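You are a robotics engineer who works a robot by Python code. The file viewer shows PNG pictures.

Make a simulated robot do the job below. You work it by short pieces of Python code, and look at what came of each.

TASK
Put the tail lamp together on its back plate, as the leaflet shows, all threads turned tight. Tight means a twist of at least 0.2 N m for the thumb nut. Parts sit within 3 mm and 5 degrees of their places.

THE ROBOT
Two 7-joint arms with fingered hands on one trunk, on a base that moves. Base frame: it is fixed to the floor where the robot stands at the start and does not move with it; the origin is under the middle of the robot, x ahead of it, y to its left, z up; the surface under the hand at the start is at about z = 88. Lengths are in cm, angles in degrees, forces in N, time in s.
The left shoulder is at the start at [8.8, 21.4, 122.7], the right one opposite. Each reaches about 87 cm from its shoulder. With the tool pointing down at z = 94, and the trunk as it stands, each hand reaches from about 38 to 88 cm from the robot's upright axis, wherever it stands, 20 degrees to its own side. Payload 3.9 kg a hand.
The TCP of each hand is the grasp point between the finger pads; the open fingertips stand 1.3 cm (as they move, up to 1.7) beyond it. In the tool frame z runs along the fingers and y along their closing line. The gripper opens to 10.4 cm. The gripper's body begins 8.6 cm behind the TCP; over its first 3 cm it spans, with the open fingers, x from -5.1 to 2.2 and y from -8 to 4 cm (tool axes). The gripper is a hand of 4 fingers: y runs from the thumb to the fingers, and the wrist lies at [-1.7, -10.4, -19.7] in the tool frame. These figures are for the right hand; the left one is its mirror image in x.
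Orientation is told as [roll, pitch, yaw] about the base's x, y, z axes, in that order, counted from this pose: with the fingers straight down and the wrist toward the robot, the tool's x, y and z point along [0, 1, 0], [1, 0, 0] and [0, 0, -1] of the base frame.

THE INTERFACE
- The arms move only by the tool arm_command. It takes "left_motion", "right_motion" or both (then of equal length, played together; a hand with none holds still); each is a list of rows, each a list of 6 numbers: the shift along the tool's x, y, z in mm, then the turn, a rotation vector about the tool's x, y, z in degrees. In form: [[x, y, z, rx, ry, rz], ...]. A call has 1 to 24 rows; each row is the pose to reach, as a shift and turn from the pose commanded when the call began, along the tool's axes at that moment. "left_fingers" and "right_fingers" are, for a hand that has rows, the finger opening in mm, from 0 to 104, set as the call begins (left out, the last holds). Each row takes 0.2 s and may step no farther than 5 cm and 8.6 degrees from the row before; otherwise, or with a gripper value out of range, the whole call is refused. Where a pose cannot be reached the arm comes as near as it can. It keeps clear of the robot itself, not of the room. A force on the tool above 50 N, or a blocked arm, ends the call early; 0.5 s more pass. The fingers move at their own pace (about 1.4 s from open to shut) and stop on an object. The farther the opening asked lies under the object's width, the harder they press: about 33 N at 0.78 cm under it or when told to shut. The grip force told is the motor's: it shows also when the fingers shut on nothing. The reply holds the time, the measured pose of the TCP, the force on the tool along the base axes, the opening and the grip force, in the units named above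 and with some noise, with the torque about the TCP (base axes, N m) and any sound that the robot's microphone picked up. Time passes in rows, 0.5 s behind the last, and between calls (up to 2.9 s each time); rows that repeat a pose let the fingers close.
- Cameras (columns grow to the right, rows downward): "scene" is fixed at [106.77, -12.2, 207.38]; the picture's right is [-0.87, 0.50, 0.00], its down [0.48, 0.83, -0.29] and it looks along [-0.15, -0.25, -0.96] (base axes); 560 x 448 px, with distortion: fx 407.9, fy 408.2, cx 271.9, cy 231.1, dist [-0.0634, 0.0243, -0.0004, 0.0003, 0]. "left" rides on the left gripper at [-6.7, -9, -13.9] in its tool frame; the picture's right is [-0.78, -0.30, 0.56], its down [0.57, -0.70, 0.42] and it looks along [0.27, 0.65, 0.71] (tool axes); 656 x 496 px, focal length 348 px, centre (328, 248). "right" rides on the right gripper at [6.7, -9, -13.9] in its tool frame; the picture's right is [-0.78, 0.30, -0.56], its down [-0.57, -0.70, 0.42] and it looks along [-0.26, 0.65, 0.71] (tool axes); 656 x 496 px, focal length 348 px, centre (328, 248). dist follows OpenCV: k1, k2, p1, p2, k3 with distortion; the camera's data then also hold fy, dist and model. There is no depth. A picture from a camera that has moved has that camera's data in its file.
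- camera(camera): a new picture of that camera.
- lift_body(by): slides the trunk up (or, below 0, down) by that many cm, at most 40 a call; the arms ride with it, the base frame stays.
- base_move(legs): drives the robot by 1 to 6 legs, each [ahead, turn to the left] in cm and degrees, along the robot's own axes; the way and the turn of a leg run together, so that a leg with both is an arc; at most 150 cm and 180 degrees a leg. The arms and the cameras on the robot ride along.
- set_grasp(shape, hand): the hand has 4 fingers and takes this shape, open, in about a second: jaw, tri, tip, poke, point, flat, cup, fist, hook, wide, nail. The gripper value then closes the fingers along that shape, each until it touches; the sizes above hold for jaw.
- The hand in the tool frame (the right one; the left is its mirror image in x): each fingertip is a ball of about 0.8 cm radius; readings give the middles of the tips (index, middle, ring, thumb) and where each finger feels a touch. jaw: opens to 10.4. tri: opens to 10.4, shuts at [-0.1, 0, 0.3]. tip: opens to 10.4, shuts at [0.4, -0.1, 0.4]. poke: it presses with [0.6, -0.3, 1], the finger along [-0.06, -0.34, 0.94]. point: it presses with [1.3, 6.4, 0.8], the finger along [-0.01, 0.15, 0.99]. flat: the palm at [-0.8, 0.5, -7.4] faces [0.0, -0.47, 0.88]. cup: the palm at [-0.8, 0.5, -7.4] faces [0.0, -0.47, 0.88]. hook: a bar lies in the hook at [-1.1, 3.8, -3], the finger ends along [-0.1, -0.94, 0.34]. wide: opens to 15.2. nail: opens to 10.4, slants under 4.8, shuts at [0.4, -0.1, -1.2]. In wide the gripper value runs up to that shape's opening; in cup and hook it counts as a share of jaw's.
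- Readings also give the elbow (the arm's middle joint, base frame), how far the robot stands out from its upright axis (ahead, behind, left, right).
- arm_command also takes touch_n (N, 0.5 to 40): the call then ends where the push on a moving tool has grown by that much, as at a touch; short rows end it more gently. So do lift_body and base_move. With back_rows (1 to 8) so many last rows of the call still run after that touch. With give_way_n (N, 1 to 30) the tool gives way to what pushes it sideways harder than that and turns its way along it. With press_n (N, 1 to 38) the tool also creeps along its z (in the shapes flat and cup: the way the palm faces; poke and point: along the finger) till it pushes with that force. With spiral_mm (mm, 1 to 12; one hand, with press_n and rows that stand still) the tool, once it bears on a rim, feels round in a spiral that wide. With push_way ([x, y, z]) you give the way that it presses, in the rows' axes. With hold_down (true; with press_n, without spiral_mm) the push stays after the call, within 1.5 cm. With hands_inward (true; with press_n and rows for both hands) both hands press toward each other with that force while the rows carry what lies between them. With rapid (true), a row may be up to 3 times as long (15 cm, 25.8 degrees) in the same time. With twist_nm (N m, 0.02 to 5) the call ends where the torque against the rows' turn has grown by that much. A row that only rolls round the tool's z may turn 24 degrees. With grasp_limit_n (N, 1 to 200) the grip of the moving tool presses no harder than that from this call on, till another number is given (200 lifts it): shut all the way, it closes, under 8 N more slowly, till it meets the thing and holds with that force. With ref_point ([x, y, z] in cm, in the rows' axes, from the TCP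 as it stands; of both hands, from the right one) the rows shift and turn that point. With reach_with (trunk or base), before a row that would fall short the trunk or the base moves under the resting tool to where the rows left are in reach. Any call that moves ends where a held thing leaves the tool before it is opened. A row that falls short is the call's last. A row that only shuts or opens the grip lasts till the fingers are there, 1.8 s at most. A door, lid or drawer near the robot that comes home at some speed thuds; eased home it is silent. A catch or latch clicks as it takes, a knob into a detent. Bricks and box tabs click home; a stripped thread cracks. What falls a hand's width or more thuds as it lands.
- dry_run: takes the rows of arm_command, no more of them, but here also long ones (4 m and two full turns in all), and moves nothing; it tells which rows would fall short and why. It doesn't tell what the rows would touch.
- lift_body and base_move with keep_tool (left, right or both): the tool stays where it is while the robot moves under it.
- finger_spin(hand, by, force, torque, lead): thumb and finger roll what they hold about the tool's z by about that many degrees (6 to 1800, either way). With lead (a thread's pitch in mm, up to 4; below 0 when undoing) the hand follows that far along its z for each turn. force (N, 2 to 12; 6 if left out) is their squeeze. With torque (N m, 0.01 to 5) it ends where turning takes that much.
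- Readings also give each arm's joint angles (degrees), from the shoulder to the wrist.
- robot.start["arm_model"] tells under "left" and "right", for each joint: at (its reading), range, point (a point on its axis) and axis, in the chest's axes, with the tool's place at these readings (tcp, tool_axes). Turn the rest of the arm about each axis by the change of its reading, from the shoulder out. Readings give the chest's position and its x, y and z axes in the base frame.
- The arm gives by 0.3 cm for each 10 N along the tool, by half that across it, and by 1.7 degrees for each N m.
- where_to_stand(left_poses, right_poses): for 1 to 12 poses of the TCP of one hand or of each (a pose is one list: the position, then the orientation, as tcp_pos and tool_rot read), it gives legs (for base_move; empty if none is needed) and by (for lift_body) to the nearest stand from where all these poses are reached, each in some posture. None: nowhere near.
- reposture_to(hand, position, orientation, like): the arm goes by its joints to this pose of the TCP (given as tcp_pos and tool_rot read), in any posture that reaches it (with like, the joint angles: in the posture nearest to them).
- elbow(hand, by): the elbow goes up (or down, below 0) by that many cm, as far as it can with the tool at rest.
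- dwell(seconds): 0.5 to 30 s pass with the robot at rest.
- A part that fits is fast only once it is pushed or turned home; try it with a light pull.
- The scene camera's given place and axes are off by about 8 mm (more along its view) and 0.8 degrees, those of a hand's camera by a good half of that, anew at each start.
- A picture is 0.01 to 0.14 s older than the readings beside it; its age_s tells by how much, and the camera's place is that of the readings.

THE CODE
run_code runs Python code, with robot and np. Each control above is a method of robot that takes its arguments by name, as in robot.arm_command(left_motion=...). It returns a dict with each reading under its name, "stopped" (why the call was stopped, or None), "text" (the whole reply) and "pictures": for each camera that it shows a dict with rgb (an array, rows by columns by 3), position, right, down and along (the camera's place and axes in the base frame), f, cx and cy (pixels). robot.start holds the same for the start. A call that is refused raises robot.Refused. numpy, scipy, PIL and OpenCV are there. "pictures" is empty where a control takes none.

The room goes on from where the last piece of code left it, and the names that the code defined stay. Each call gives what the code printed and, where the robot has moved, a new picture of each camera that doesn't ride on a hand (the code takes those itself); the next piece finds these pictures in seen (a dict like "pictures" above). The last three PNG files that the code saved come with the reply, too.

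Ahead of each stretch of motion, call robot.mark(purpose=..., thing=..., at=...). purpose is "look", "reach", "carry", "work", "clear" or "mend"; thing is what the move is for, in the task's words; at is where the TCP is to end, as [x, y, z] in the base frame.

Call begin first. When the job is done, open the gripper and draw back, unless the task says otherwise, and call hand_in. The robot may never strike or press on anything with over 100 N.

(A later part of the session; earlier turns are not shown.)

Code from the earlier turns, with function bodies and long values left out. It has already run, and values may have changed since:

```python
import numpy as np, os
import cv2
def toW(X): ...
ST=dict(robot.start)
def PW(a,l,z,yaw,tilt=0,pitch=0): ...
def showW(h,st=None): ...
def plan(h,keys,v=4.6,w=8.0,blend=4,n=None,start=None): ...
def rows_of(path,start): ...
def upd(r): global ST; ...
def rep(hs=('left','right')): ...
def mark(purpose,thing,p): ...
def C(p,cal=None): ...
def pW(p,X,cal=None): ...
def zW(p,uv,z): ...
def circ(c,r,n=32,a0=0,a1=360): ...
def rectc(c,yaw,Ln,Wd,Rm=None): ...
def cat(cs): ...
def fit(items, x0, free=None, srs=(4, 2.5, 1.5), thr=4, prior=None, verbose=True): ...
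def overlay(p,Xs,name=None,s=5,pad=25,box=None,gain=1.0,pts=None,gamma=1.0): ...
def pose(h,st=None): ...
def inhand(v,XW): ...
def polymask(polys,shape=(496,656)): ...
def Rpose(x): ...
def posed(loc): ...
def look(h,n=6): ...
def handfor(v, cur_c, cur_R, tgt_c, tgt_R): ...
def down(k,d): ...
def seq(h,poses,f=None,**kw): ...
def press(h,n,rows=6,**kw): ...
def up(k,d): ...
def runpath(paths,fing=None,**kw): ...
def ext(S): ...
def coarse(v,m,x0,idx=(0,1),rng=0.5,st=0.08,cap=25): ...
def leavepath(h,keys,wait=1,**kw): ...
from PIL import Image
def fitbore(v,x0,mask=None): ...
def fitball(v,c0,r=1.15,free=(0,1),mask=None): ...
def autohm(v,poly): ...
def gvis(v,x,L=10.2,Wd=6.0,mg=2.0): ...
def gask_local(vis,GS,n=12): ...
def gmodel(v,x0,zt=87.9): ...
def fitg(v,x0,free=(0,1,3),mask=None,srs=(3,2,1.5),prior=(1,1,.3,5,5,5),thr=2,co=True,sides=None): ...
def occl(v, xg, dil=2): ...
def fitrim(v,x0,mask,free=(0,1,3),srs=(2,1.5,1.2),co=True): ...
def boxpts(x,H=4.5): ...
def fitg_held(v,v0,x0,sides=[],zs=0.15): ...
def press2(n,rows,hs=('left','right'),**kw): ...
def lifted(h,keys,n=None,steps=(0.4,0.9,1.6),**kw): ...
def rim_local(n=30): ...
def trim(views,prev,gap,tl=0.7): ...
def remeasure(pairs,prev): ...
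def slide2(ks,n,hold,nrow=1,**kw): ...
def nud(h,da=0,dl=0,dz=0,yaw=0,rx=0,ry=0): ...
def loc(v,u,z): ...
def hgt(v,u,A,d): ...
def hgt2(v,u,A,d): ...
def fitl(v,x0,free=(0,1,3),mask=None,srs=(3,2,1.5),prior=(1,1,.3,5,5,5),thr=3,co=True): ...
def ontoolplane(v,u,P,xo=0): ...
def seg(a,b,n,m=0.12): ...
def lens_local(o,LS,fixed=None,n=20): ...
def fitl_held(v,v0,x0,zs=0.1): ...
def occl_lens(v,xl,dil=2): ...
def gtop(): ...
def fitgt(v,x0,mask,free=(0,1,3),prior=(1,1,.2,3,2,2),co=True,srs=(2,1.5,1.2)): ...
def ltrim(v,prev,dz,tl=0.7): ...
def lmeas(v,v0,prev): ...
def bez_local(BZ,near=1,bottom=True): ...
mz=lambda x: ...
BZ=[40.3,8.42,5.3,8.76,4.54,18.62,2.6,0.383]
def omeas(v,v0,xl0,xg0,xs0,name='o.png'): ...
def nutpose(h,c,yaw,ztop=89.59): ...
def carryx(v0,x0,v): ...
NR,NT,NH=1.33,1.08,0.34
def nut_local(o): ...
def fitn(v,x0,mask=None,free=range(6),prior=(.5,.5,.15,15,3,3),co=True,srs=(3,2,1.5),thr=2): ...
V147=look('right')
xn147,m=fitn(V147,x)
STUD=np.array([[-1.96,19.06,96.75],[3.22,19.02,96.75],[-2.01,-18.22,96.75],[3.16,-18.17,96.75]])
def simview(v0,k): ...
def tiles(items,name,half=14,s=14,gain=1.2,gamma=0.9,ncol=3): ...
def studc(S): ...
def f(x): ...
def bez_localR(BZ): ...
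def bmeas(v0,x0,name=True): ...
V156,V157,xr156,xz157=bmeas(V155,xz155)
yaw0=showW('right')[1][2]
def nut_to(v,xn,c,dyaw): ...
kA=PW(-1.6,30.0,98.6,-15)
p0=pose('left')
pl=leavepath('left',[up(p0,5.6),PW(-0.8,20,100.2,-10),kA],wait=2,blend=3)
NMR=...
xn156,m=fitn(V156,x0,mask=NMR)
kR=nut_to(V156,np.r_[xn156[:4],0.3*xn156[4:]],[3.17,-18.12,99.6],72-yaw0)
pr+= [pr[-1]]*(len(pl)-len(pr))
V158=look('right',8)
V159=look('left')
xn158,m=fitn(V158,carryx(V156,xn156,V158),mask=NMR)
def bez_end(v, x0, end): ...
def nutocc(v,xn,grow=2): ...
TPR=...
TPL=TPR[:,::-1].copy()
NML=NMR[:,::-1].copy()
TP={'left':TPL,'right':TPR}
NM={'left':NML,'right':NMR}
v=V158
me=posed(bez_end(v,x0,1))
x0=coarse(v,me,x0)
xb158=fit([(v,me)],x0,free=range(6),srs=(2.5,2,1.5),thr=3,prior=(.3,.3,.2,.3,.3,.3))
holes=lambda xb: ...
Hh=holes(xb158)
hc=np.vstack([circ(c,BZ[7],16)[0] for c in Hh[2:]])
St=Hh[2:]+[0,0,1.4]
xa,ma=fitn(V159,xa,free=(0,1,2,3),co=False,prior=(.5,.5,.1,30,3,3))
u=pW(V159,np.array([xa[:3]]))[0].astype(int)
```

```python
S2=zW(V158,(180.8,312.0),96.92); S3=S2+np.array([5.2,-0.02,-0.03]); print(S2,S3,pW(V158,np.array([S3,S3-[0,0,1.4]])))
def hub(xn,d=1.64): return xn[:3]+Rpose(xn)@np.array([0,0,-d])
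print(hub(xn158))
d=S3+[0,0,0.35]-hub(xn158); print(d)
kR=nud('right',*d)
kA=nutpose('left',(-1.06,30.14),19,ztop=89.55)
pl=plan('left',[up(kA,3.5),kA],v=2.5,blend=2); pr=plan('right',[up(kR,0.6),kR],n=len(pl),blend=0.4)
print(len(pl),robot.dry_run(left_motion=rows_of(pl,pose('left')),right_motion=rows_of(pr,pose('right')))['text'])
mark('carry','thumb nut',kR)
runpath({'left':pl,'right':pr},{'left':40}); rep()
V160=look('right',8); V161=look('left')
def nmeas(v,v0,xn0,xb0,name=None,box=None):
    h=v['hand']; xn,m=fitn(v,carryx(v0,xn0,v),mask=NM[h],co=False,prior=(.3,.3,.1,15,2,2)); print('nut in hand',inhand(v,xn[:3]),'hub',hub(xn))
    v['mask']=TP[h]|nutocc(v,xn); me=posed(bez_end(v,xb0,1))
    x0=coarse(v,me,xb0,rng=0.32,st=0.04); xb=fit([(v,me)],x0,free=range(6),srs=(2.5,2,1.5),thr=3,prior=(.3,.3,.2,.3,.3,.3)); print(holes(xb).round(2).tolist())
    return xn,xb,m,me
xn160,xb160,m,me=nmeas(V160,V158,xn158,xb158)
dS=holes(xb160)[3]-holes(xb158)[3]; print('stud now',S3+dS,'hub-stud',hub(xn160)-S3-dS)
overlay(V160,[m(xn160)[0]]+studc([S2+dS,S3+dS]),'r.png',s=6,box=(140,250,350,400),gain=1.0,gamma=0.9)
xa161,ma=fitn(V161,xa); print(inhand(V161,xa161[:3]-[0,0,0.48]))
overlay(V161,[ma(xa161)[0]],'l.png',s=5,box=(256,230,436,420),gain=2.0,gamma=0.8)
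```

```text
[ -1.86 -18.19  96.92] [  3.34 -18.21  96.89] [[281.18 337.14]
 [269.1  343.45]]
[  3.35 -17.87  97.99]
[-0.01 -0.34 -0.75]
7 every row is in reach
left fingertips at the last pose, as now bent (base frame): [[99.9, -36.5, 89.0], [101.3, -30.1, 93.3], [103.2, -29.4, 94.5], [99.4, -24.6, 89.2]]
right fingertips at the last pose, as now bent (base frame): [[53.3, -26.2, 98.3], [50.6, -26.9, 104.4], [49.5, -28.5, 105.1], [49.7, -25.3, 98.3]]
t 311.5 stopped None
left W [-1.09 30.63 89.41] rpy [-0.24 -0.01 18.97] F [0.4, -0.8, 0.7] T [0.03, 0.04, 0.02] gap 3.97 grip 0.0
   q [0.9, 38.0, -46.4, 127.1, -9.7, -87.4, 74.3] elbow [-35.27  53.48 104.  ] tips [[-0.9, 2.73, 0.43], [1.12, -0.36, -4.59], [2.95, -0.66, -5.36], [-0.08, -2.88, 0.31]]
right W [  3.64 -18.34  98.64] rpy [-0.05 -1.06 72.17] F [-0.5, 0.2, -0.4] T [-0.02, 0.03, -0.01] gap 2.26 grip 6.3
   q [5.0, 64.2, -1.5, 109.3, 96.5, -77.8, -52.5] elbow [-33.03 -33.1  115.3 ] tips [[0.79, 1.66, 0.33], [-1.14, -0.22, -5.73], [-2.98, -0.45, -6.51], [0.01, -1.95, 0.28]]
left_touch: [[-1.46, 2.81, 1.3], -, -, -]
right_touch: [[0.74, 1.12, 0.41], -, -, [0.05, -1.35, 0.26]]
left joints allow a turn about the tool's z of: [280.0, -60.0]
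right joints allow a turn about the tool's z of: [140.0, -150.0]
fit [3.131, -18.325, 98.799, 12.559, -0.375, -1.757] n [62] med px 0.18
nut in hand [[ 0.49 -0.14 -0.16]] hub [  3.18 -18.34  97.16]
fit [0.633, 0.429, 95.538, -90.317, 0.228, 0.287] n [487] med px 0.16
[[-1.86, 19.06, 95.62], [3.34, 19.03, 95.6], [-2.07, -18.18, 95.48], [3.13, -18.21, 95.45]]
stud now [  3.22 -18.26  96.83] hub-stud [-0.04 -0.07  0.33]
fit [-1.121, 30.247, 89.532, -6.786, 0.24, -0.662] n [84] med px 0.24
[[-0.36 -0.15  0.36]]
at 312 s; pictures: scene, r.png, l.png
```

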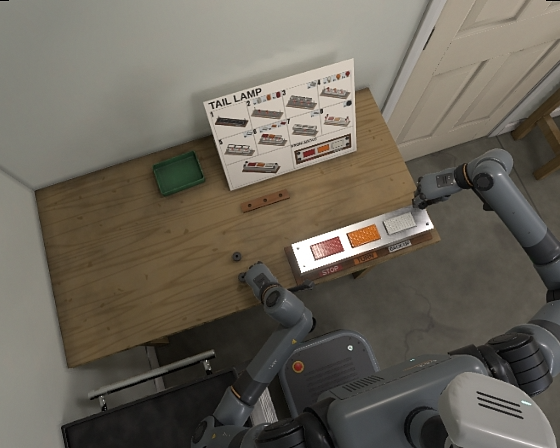

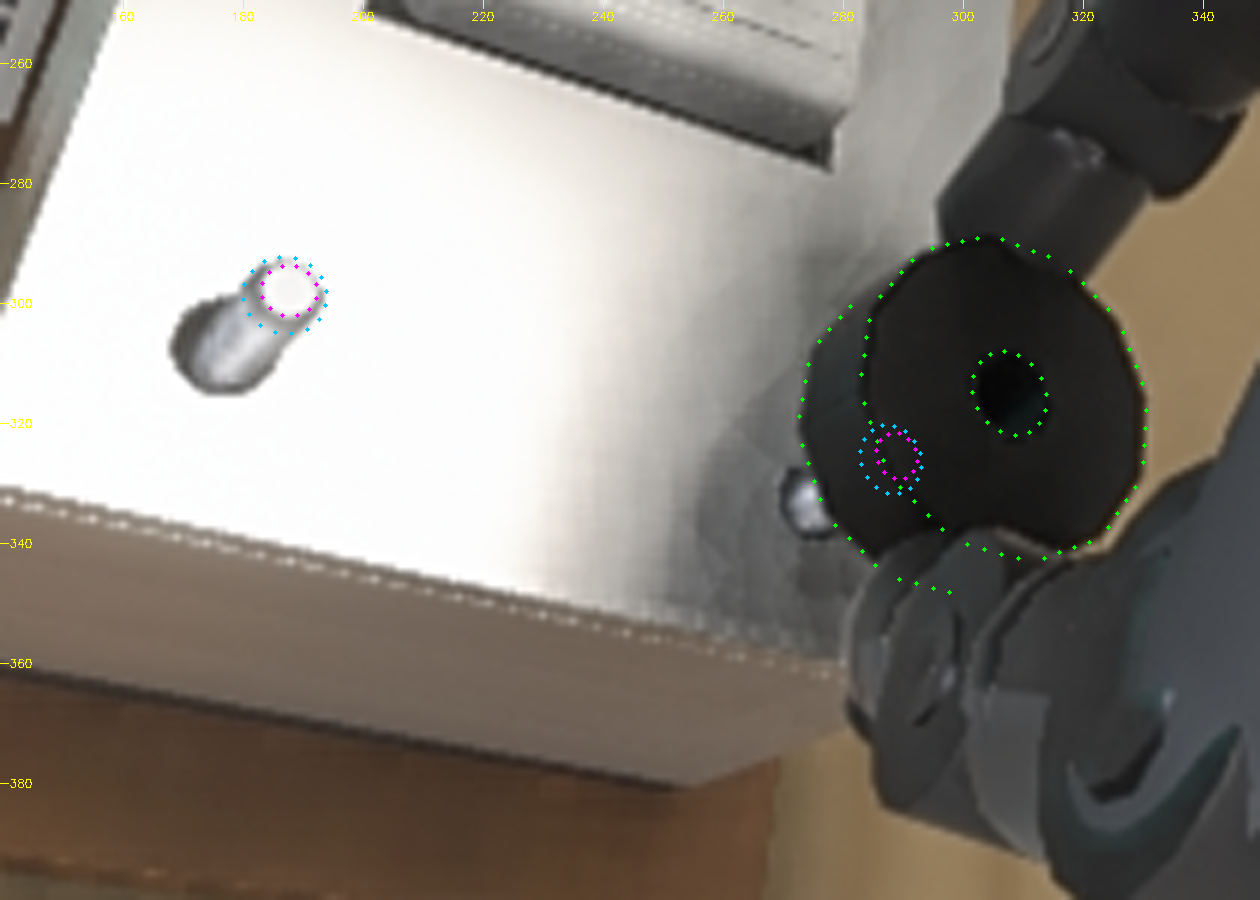

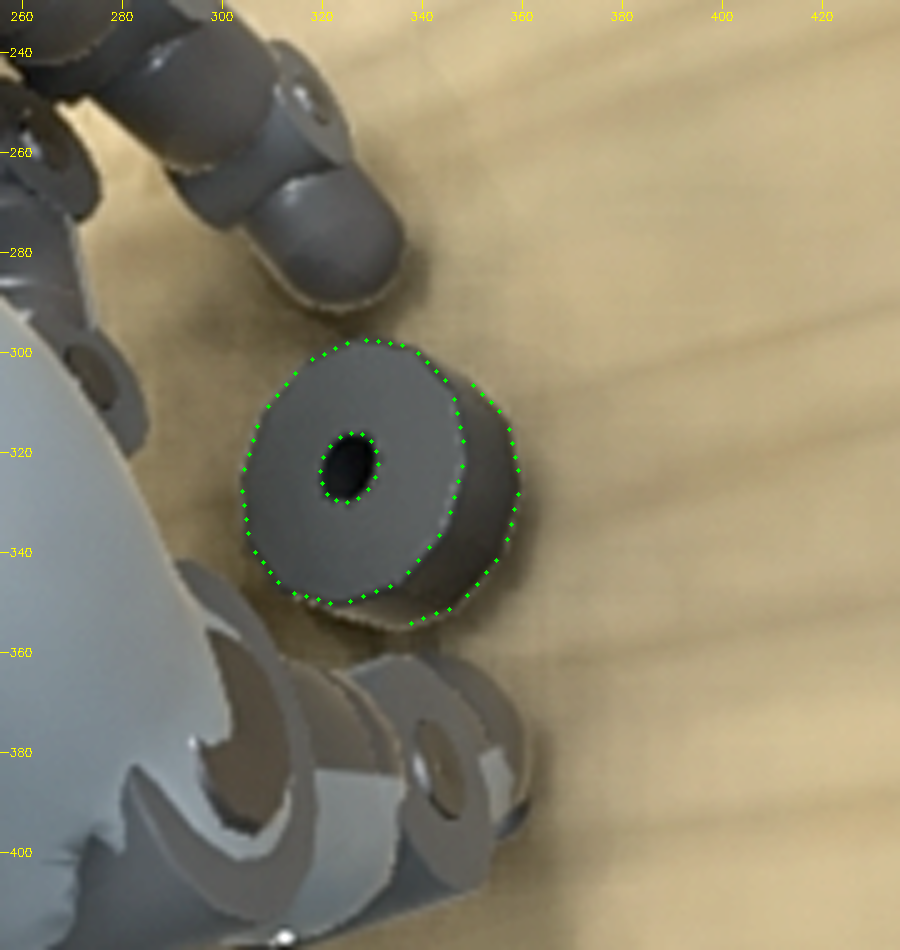

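```python
mark('reach','thumb nut',up(pose('left'),0.1))
seq('left',[up(pose('left'),0.12)],0,grasp_limit_n=6); rep('left')
k=nud('right',0.04,0.06,-0.3)
mark('carry','thumb nut',down(k,0.4))
slide2({'right':k},2.5,7); rep('right')
V162=look('right',8); V163=look('left')
xn162,xb162,m,me=nmeas(V162,V160,xn160,xb160)
dS=holes(xb162)[3]-holes(xb158)[3]; print('stud now',S3+dS,'hub-stud',hub(xn162,1.45)-S3-dS)
overlay(V162,[m(xn162)[0]]+studc([S2+dS,S3+dS]),'r.png',s=6,box=(140,250,350,400),gain=1.0,gamma=0.9)
xa163,ma=fitn(V163,xa161,mask=NML); print(inhand(V163,xa163[:3]))
overlay(V163,[ma(xa163)[0]],'l.png',s=5,box=(256,230,436,420),gain=2.0,gamma=0.8)
```

```text
t 312.2 stopped None
left W [-1.07 30.47 89.41] rpy [-0.02  0.09 19.08] F [-0.2, 0.0, 0.5] T [-0.03, -0.01, -0.02] gap 2.86 grip 0.1
   q [1.0, 38.0, -46.4, 127.2, -9.6, -87.5, 74.2] elbow [-35.27  53.48 104.  ] tips [[-0.88, 1.97, 0.43], [1.12, -0.36, -4.59], [2.95, -0.66, -5.36], [-0.08, -2.28, 0.31]]
right_touch: [[0.64, 1.04, 0.38], -, -, [0.13, -1.29, 0.2]]
left joints allow a turn about the tool's z of: [280.0, -60.0]
t 314.1 stopped None
right W [  3.78 -18.22  97.59] rpy [-0.06 -0.98 72.17] F [0.4, -0.2, -0.5] T [0.02, -0.04, -0.02] gap 2.26 grip 6.6
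   q [5.0, 63.4, -2.5, 108.7, 95.6, -77.1, -53.3] elbow [-32.8  -33.   115.14] tips [[0.79, 1.66, 0.33], [-1.14, -0.22, -5.73], [-2.98, -0.45, -6.51], [-0.04, -2.01, 0.19]]
left_mean force: [0.13, -0.09, 0.16]
left_touch: [[-0.94, 1.11, 0.42], -, -, [0.03, -1.42, 0.29]]
right_mean force: [-0.12, -0.04, 0.05]
right_touch: [[0.73, 1.13, 0.41], -, -, [0.13, -1.29, 0.22]]
right joints allow a turn about the tool's z of: [140.0, -150.0]
fit [3.295, -18.177, 97.729, 11.488, -2.119, -0.452] n [58] med px 0.18
nut in hand [[ 0.48 -0.1  -0.14]] hub [  3.31 -18.24  96.09]
fit [0.704, 0.472, 95.529, -90.292, 0.135, 0.302] n [462] med px 0.16
[[-1.8, 19.1, 95.59], [3.4, 19.08, 95.56], [-1.99, -18.13, 95.5], [3.21, -18.16, 95.47]]
stud now [  3.3  -18.22  96.85] hub-stud [ 0.01 -0.01 -0.57]
fit [-0.955, 30.192, 89.438, -13.849, 0.717, -1.709] n [62] med px 0.21
[[-0.3   0.   -0.03]]
at 314 s; pictures: scene, r.png, l.png
```

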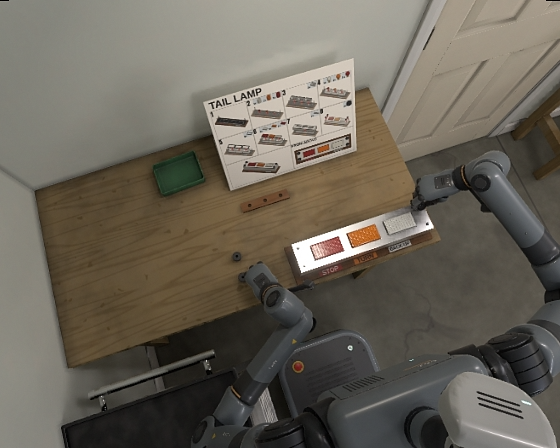

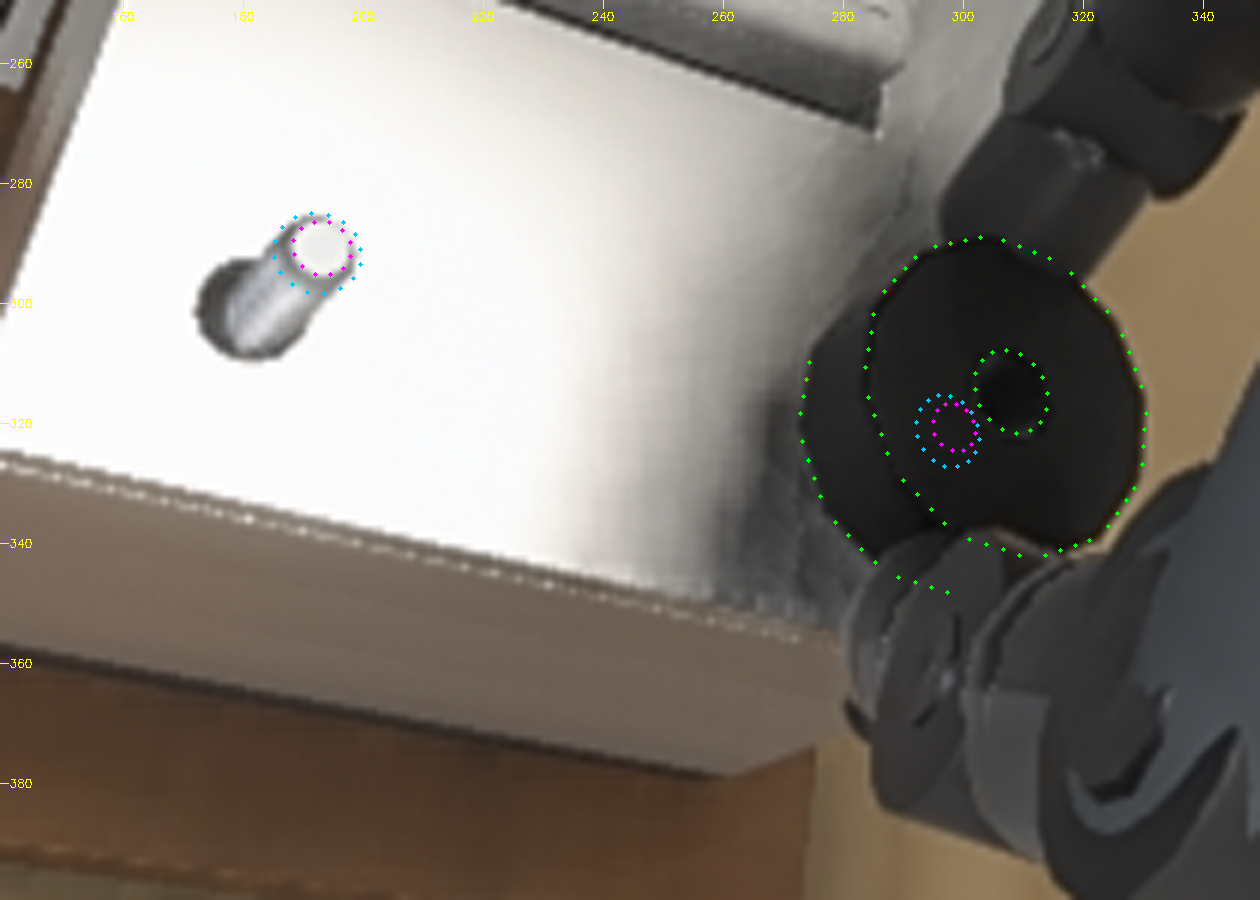

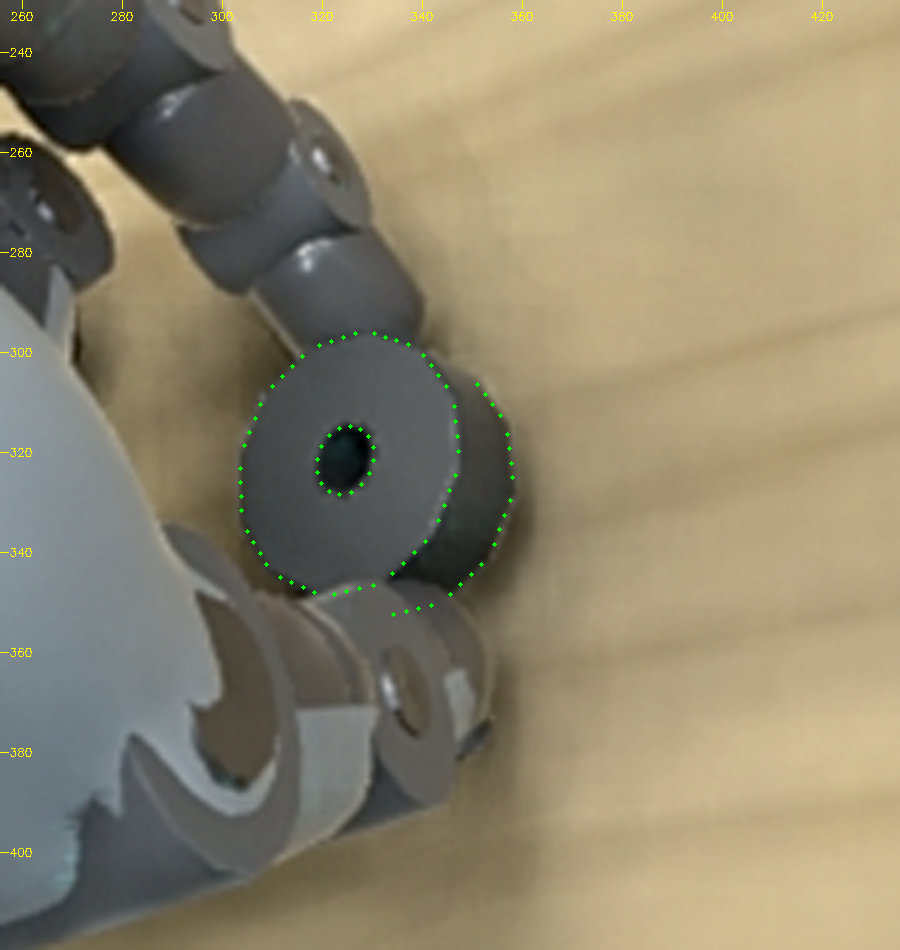

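```python
mark('carry','thumb nut',down(pose('right'),0.3))
press('right',3,rows=6); rep('right')
V164=look('right',8)
xn164,xb164,m,me=nmeas(V164,V162,xn162,xb162)
dS=holes(xb164)[3]-holes(xb158)[3]; print('stud now',S3+dS,'hub-stud',hub(xn164,1.45)-S3-dS,'top over bezel',xn164[2]-holes(xb164)[3][2])
overlay(V164,[m(xn164)[0]]+studc([S2+dS,S3+dS]),'r.png',s=6,box=(140,250,350,400),gain=1.3,gamma=0.7)
```

```text
t 315.4 stopped None
right W [  3.76 -18.21  97.41] rpy [-0.17 -1.04 72.14] F [-0.8, 1.0, 2.8] T [0.01, -0.01, 0.0] gap 2.35 grip 5.7
   q [5.0, 63.3, -2.7, 108.5, 95.4, -77.0, -53.4] elbow [-32.8  -33.   115.14] tips [[0.76, 1.59, 0.38], [-1.14, -0.22, -5.73], [-2.98, -0.45, -6.51], [-0.04, -2.01, 0.19]]
left_mean force: [0.05, -0.06, -0.17]
left_touch: [[-0.87, 1.07, 0.35], -, -, [0.0, -1.44, 0.34]]
right_mean force: [-0.9, 0.93, 2.32]
right_touch: [[0.72, 1.09, 0.35], -, -, [0.07, -1.28, 0.16]]
right joints allow a turn about the tool's z of: [140.0, -150.0]
fit [3.269, -18.171, 97.566, 12.079, -1.854, -1.75] n [58] med px 0.21
nut in hand [[ 0.48 -0.11 -0.16]] hub [  3.32 -18.22  95.93]
fit [0.7, 0.486, 95.52, -90.318, 0.182, 0.247] n [456] med px 0.16
[[-1.8, 19.12, 95.59], [3.4, 19.09, 95.57], [-2.0, -18.12, 95.47], [3.2, -18.15, 95.45]]
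stud now [  3.28 -18.2   96.82] hub-stud [ 0.03 -0.01 -0.71] top over bezel 2.1163121739230633
at 315 s; pictures: scene, r.png
```

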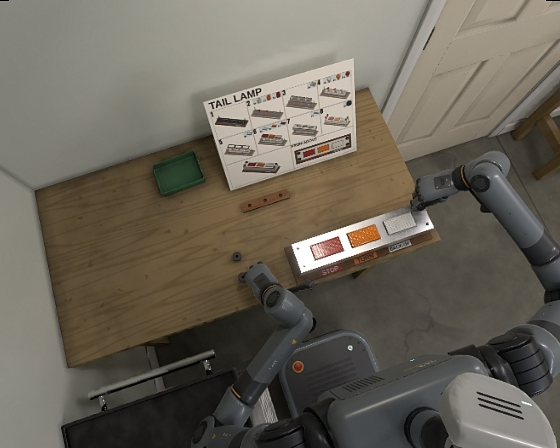

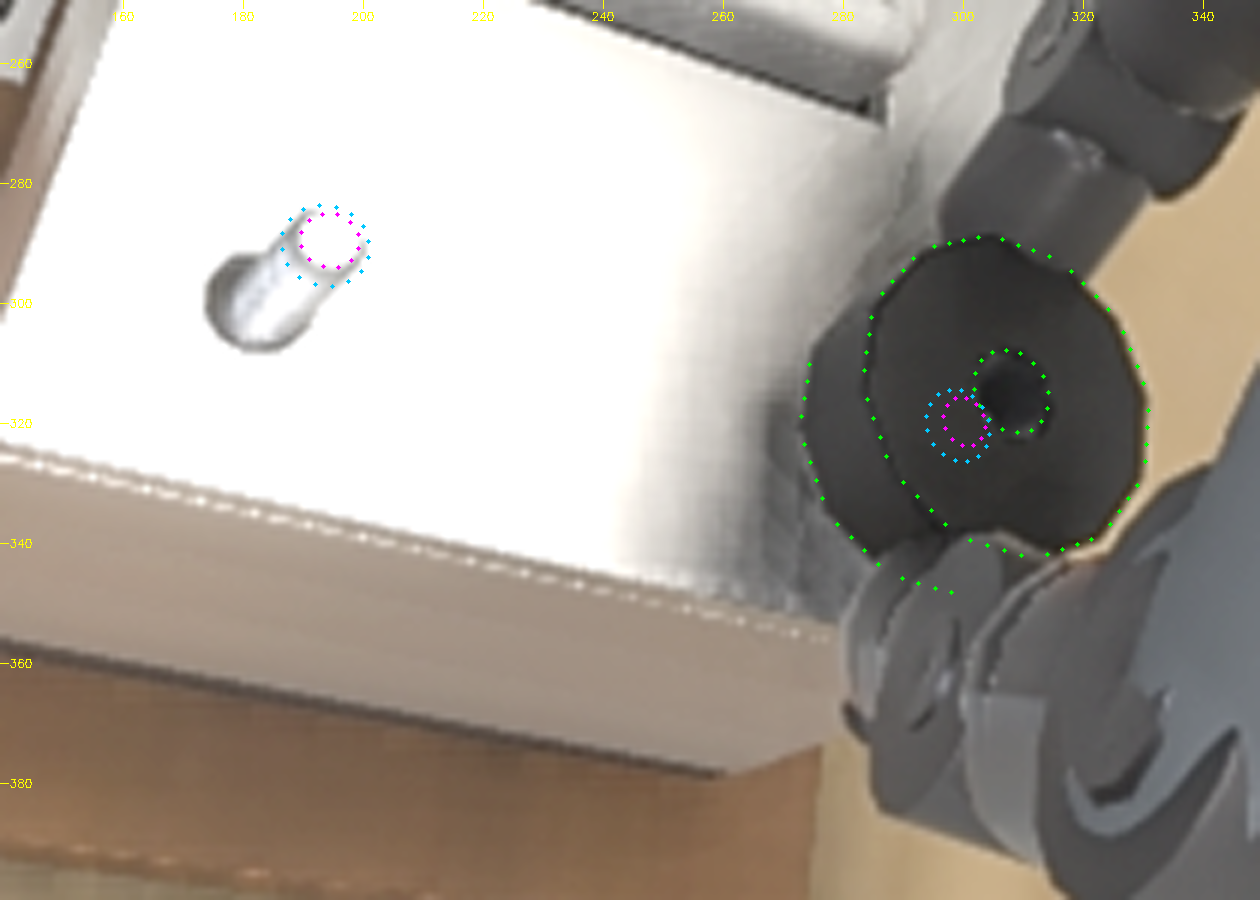

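```python
mark('work','thumb nut',down(pose('right'),0.6))
r=upd(robot.finger_spin(hand='right',by=360,lead=1.0,torque=0.3)); rep('right'); print([k for k in r if k not in ST or 'roll' in k])
V165=look('right',8)
xn165,xb165,m,me=nmeas(V165,V164,xn164,xb164)
print('top over bezel',xn165[2]-holes(xb165)[3][2])
overlay(V165,[m(xn165)[0],me(xb165)[0]],'r.png',s=6,box=(140,230,370,400),gain=1.3,gamma=0.7)
```

```text
t 344.4 stopped None
right W [  3.03 -18.14  97.3 ] rpy [ 0.76 -1.39 71.71] F [-0.3, -0.1, 0.8] T [-0.02, 0.0, -0.01] gap 3.11 grip 0.1
   q [3.6, 63.0, -1.5, 109.2, 95.8, -77.4, -52.9] elbow [-33.68 -32.89 114.78] tips [[0.89, 2.14, 0.4], [-1.05, -0.27, -4.51], [-2.99, -0.67, -5.4], [-0.01, -2.43, 0.23]]
left_mean force: [0.08, -0.05, -0.02]
left_touch: [[-0.93, 1.09, 0.37], -, -, [-0.09, -1.42, 0.18]]
right_mean force: [-0.19, 0.21, -0.03]
fingers rolled: 360.0
strokes: 4
['fingers rolled']
fit [2.35, -18.319, 97.857, 15.035, 4.012, -8.143] n [30] med px 0.33
nut in hand [[ 0.59 -0.37 -0.56]] hub [  2.58 -18.21  96.24]
fit [0.572, 0.537, 95.434, -90.313, 0.198, 0.353] n [468] med px 0.16
[[-1.93, 19.17, 95.51], [3.27, 19.14, 95.48], [-2.13, -18.07, 95.39], [3.07, -18.1, 95.35]]
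top over bezel 2.503282010279321
at 344 s; pictures: scene, r.png
```

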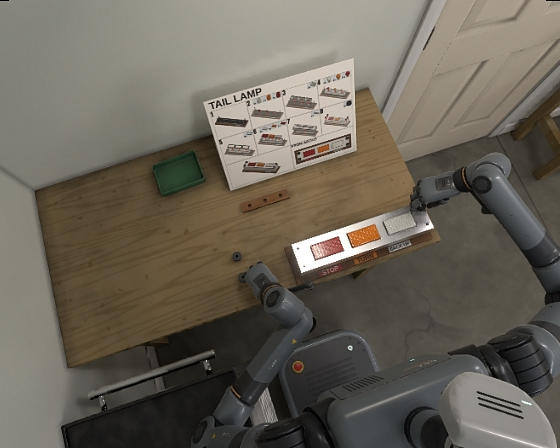

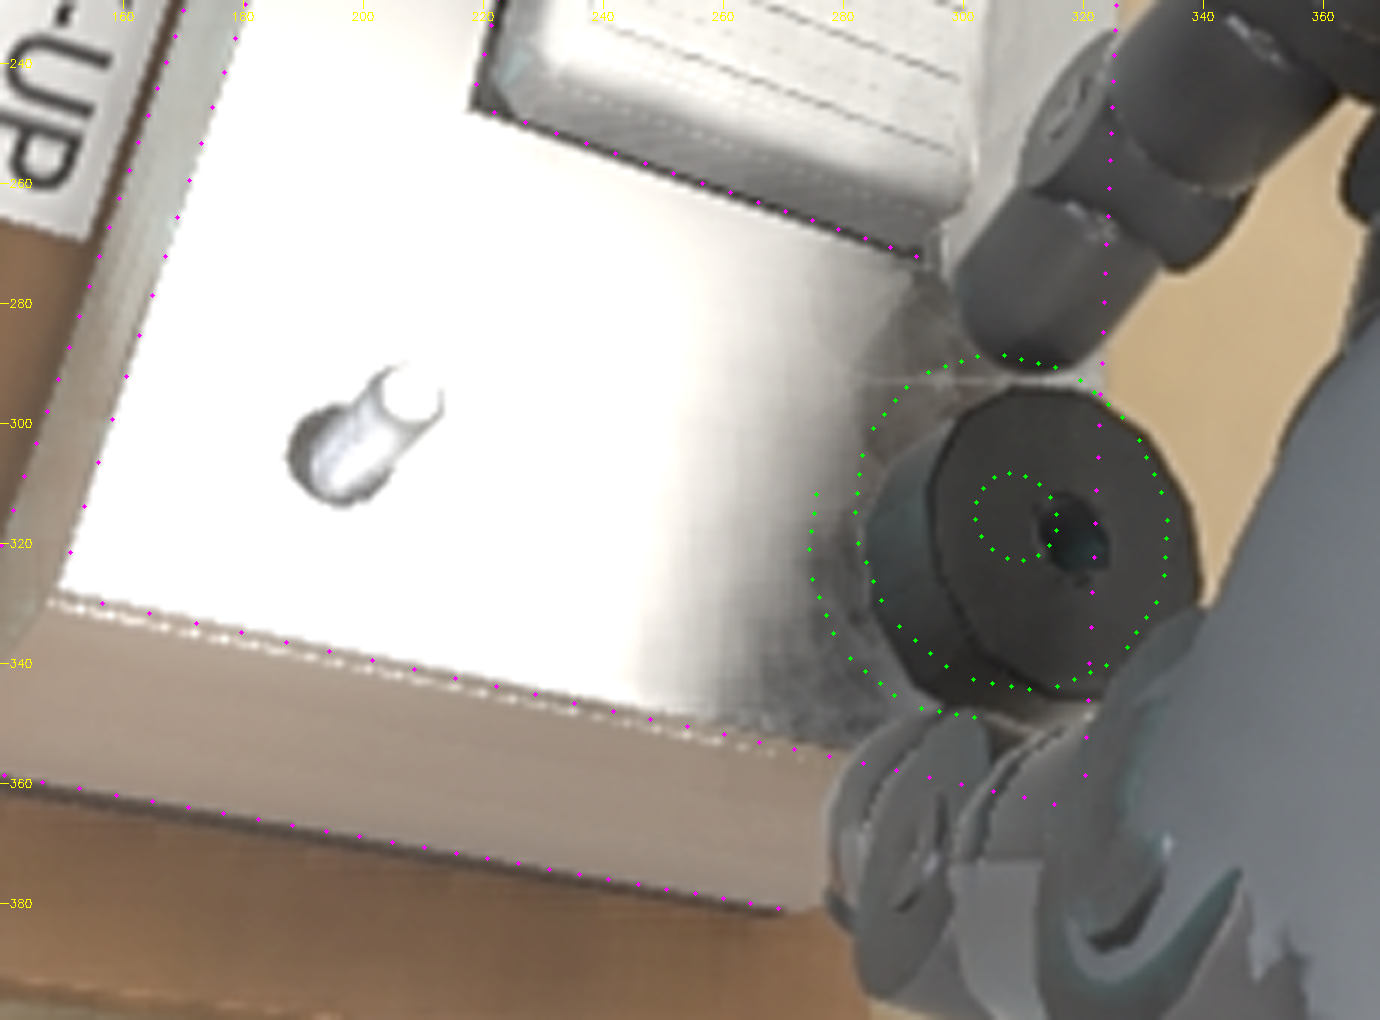

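```python
print(ST['text'])
def onstud(v,xb0,i,h0,mask,name='r.png',box=None,gain=1.3,gamma=0.7):
    h=v['hand']; c=holes(xb0)[i]+[0,0,h0]
    v['mask']=TP[h]|nutocc(v,np.r_[c,0,0,0],grow=8)|v.get('extra',False); me=posed(bez_end(v,xb0,1))
    x0=coarse(v,me,xb0,rng=0.32,st=0.04); xb=fit([(v,me)],x0,free=range(6),srs=(2.5,2,1.5),thr=3,prior=(.3,.3,.2,.3,.3,.3))
    hc=holes(xb)[i]; best=None
    for y in (0,10,20):
        x,m=fitn(v,[*(hc+[0,0,h0]),y,0,0],mask=mask,free=(0,1,2,3),prior=(.5,.5,.3,30,2,2))
        it,xx,ms=fit.last; res=(((pW(v,m(x)[0])-ms[0][0])*ms[0][1]).sum(1))[ms[0][2]]; sc=np.mean(np.minimum(np.abs(res),1))
        if best is None or sc<best[0]: best=(sc,x,m)
    _,x,m=best
    # height of the nut's top along the line of sight, taking it to stand on the stud's axis
    cp=toW(C(v)['position']); d=x[:3]-cp; t=((hc[:2]-cp[:2])@d[:2])/(d[:2]@d[:2]); p=cp+t*d
    print('nut',x.round(2),'hole',hc.round(2),'top over bezel: by size %.2f, by axis %.2f'%(x[2]-hc[2],p[2]-hc[2]),'side',np.round(p[:2]-hc[:2],2),'in hand',inhand(v,x[:3]))
    u=pW(v,np.array([x[:3]]))[0].astype(int)
    overlay(v,[m(x)[0],me(xb)[0]],name,s=7,box=box or (u[0]-80,u[1]-70,u[0]+80,u[1]+70),gain=gain,gamma=gamma)
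    return x,xb
OMR=polymask([[(276,372),(280,355),(292,346),(304,346),(320,349),(326,338),(341,328),(352,300),(380,300),(380,420),(276,420)]]); OML=OMR[:,::-1].copy(); OM={'left':OML,'right':OMR}
xn165,xb165=onstud(V165,xb165,3,2.0,OMR)
_=onstud(V164,xb164,3,2.1,NMR,name='o.png')
```

```text
clock: 344.4
left_tcp_pos: [100.35, -30.56, 89.41]
left_tool_rot: [0.0, -0.1, -81.8]
left_wrist_force: [0.2, -0.3, 0.0]
left_mean force: [0.08, -0.05, -0.02]
left_ft_torque: [-0.03, -0.02, -0.01]
left_finger_gap: 2.45
left_gripper_force: 6.3
left_shape: tip
left_fingertips: [[-0.78, 1.65, 0.39], [1.12, -0.2, -5.79], [2.98, -0.45, -6.39], [-0.05, -2.06, 0.22]]
left_touch: [[-0.93, 1.09, 0.37], -, -, [-0.09, -1.42, 0.18]]
left_joint angles: [1.0, 38.0, -46.4, 127.2, -9.6, -87.5, 74.2]
left_elbow: [129.29, -1.18, 103.97]
right_tcp_pos: [51.54, -25.63, 97.39]
right_tool_rot: [0.8, -1.5, -29.0]
right_wrist_force: [-0.3, -0.1, 0.8]
right_mean force: [-0.19, 0.21, -0.03]
right_ft_torque: [-0.02, 0.0, -0.01]
right_finger_gap: 3.11
right_gripper_force: 0.1
right_shape: tip
right_fingertips: [[0.89, 2.14, 0.4], [-1.05, -0.27, -4.51], [-2.99, -0.67, -5.4], [-0.01, -2.43, 0.23]]
right_joint angles: [3.6, 63.0, -1.5, 109.2, 95.8, -77.4, -52.9]
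right_elbow: [44.16, 13.4, 114.78]
trunk travel left (down, up): [-73.0, 21.0]
robot x, y, heading: [93.72, 15.11, -100.6]
stands out: [53.6, 24.2, 46.1, 55.5]
chest position: [93.47, 15.36, 127.8]
chest axes: [[-0.1889, -0.982, -0.0001], [0.982, -0.1889, 0.0001], [-0.0001, -0.0001, 1.0]]
fingers rolled: 360.0
strokes: 4
fit [0.572, 0.537, 95.434, -90.313, 0.199, 0.355] n [468] med px 0.16
fit [3.139, -18.147, 97.41, -3.723, 0.0, 0.0] n [67] med px 0.26
fit [3.085, -18.194, 97.499, 2.399, 0.0, 0.0] n [67] med px 0.38
fit [3.151, -18.129, 97.383, 26.345, 0.0, 0.0] n [67] med px 0.27
nut [  3.15 -18.13  97.38  26.34   0.     0.  ] hole [  3.07 -18.1   95.35] top over bezel: by size 2.03, by axis 2.09 side [ 0.04 -0.06] in hand [[-0.11  0.05 -0.08]]
fit [0.7, 0.486, 95.52, -90.318, 0.182, 0.247] n [456] med px 0.16
fit [3.214, -18.232, 97.686, 5.532, 0.0, 0.0] n [58] med px 0.37
fit [3.252, -18.196, 97.613, 12.681, 0.0, 0.0] n [58] med px 0.26
fit [3.245, -18.205, 97.624, 13.271, 0.0, 0.0] n [62] med px 0.25
nut [  3.24 -18.2   97.62  13.27   0.     0.  ] hole [  3.2  -18.15  95.45] top over bezel: by size 2.17, by axis 2.18 side [ 0.05 -0.06] in hand [[ 0.49 -0.15 -0.22]]
at 344 s; pictures: r.png, o.png
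```

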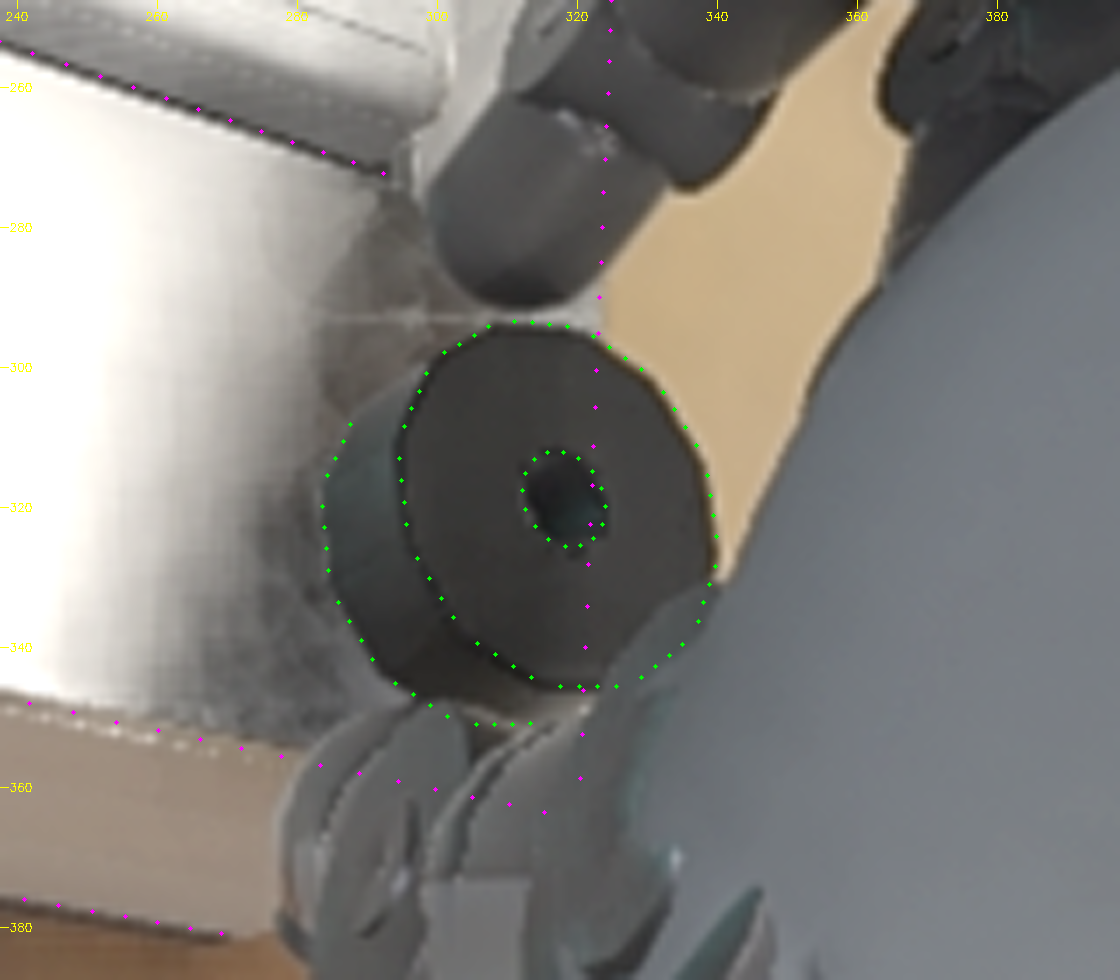

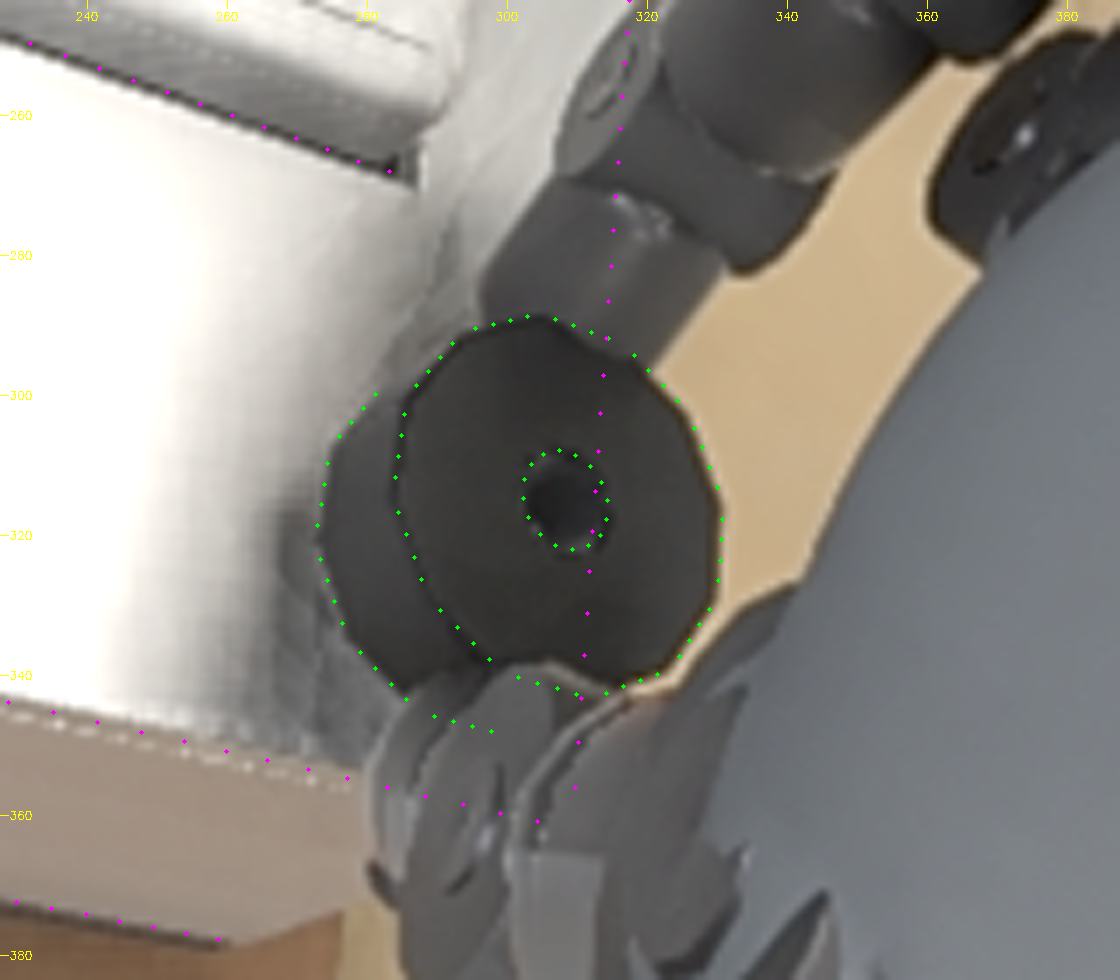

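```python
import time
t0=time.time()
mark('work','thumb nut',down(pose('right'),0.55))
r=upd(robot.finger_spin(hand='right',by=1800,lead=1.0,torque=0.3)); rep('right'); print('real s', time.time()-t0)
V166=look('right',8)
xn166,xb166=onstud(V166,xb165,3,1.6,OMR)
```

```text
t 417.3 stopped None
right W [  3.09 -18.1   97.2 ] rpy [ 2.31 -1.93 57.18] F [-0.5, 0.3, -0.6] T [0.0, -0.01, 0.02] gap 3.03 grip 0.0
   q [-2.5, 62.0, 1.6, 114.3, 89.2, -70.4, -38.4] elbow [-35.76 -32.81 114.19] tips [[0.85, 2.08, 0.35], [-1.05, -0.27, -4.51], [-2.99, -0.67, -5.4], [-0.01, -2.3, 0.28]]
left_mean force: [-0.08, -0.13, 0.01]
left_touch: [[-0.78, 1.07, 0.34], -, -, [-0.07, -1.43, 0.32]]
right_mean force: [-0.28, -0.03, -0.01]
fingers rolled: 913.0
strokes: 8
real s 45.49428582191467
fit [0.712, 0.432, 95.509, -90.304, 0.288, 0.375] n [397] med px 0.22
fit [3.225, -18.257, 97.256, 2.02, 0.0, 0.0] n [65] med px 0.24
fit [3.211, -18.267, 97.277, 1.29, 0.0, 0.0] n [63] med px 0.24
fit [3.149, -18.301, 97.369, 28.142, 0.0, 0.0] n [60] med px 0.30
nut [  3.21 -18.27  97.28   1.29   0.     0.  ] hole [  3.21 -18.2   95.4 ] top over bezel: by size 1.88, by axis 1.84 side [ 0.02 -0.05] in hand [[-0.19 -0.07 -0.09]]
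at 417 s; pictures: scene, r.png
```

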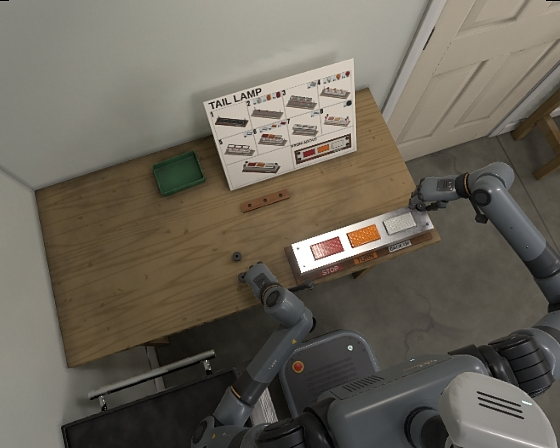

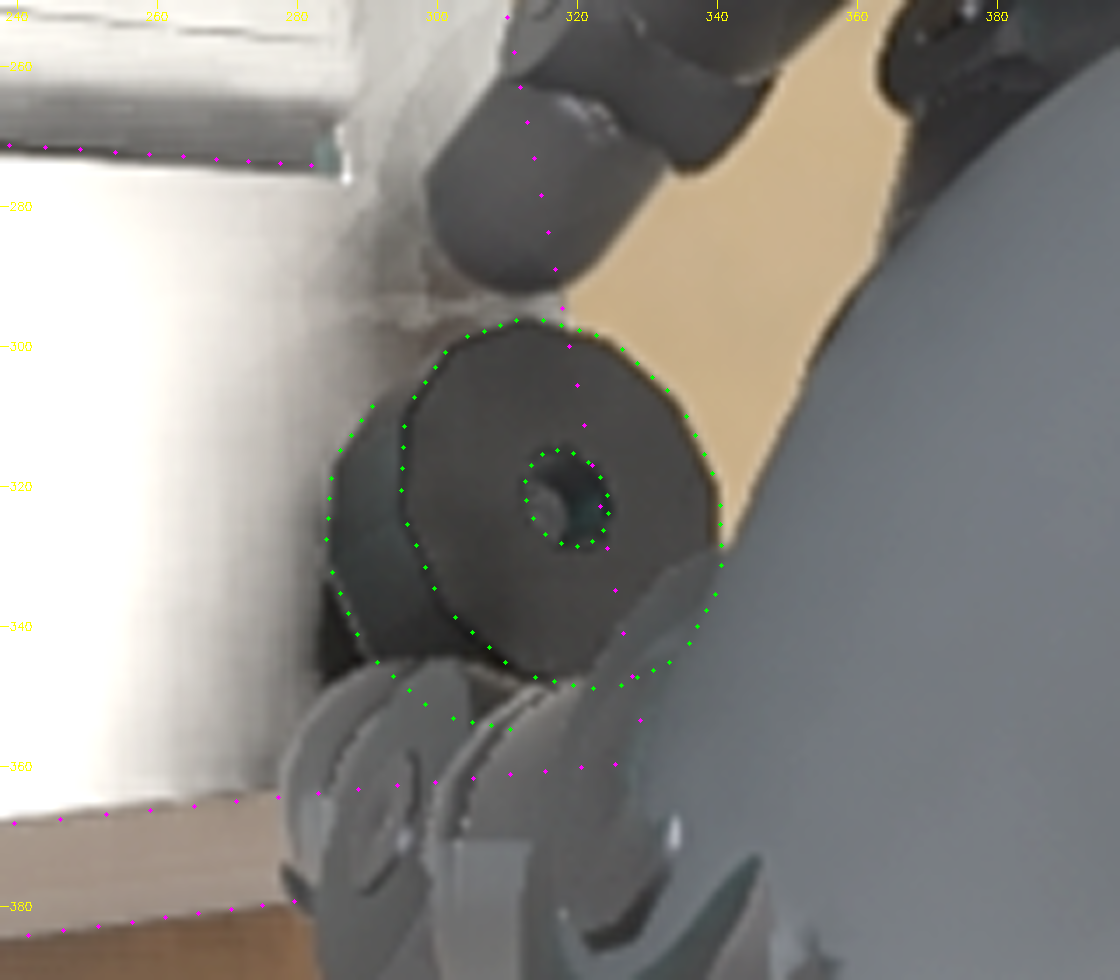

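```python
print(r['text']); print({k:v for k,v in r.items() if k not in ('text','pictures') and not k.startswith('left')})
VL=look('left',6)
Image.fromarray(VL['rgb']).resize((1312,992),Image.BICUBIC).save('l.png')
overlay(V166,[np.zeros((1,3))],'r.png',s=14,box=(265,290,350,365),gain=2.5,gamma=0.6)
```

```text
clock: 417.3
left_tcp_pos: [100.35, -30.56, 89.41]
left_tool_rot: [0.0, -0.1, -81.8]
left_wrist_force: [-0.1, 0.3, 1.2]
left_mean force: [-0.08, -0.13, 0.01]
left_ft_torque: [0.02, -0.02, 0.0]
left_finger_gap: 2.04
left_gripper_force: 5.7
left_shape: tip
left_fingertips: [[-0.78, 1.65, 0.39], [1.12, -0.2, -5.79], [2.98, -0.45, -6.39], [-0.05, -1.99, 0.35]]
left_touch: [[-0.78, 1.07, 0.34], -, -, [-0.07, -1.43, 0.32]]
left_joint angles: [0.9, 38.0, -46.4, 127.1, -9.7, -87.4, 74.3]
left_elbow: [129.4, -1.43, 103.69]
right_tcp_pos: [51.86, -25.53, 97.22]
right_tool_rot: [2.2, -1.8, -43.7]
right_wrist_force: [-0.5, 0.3, -0.6]
right_mean force: [-0.28, -0.03, -0.01]
right_ft_torque: [0.0, -0.01, 0.02]
right_finger_gap: 3.03
right_gripper_force: 0.0
right_shape: tip
right_fingertips: [[0.85, 2.08, 0.35], [-1.05, -0.27, -4.51], [-2.99, -0.67, -5.4], [-0.01, -2.3, 0.28]]
right_joint angles: [-2.5, 62.0, 1.6, 114.3, 89.2, -70.4, -38.4]
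right_elbow: [44.63, 15.42, 114.19]
trunk travel left (down, up): [-73.1, 20.9]
robot x, y, heading: [93.72, 15.11, -100.6]
stands out: [53.9, 24.2, 46.1, 55.5]
chest position: [93.27, 15.33, 127.89]
chest axes: [[-0.1889, -0.982, -0.0001], [0.982, -0.1889, 0.0001], [-0.0001, -0.0001, 1.0]]
fingers rolled: 913.0
strokes: 8
{'stopped': None, 'clock': 417.3, 'right_tcp_pos': [51.86, -25.53, 97.22], 'right_tool_rot': [2.2, -1.8, -43.7], 'right_wrist_force': [-0.5, 0.3, -0.6], 'right_mean force': [-0.28, -0.03, -0.01], 'right_ft_torque': [0.0, -0.01, 0.02], 'right_finger_gap': 3.03, 'right_gripper_force': 0.0, 'right_shape': 'tip', 'right_fingertips': [[0.85, 2.08, 0.35], [-1.05, -0.27, -4.51], [-2.99, -0.67, -5.4], [-0.01, -2.3, 0.28]], 'right_joint angles': [-2.5, 62.0, 1.6, 114.3, 89.2, -70.4, -38.4], 'right_elbow': [44.63, 15.42, 114.19], 'trunk travel left (down, up)': [-73.1, 20.9], 'robot x, y, heading': [93.72, 15.11, -100.6], 'stands out': [53.9, 24.2, 46.1, 55.5], 'chest position': [93.27, 15.33, 127.89], 'chest axes': [[-0.1889, -0.982, -0.0001], [0.982, -0.1889, 0.0001], [-0.0001, -0.0001, 1.0]], 'fingers rolled': 913.0, 'strokes': 8}
at 417 s; pictures: l.png, r.png
```

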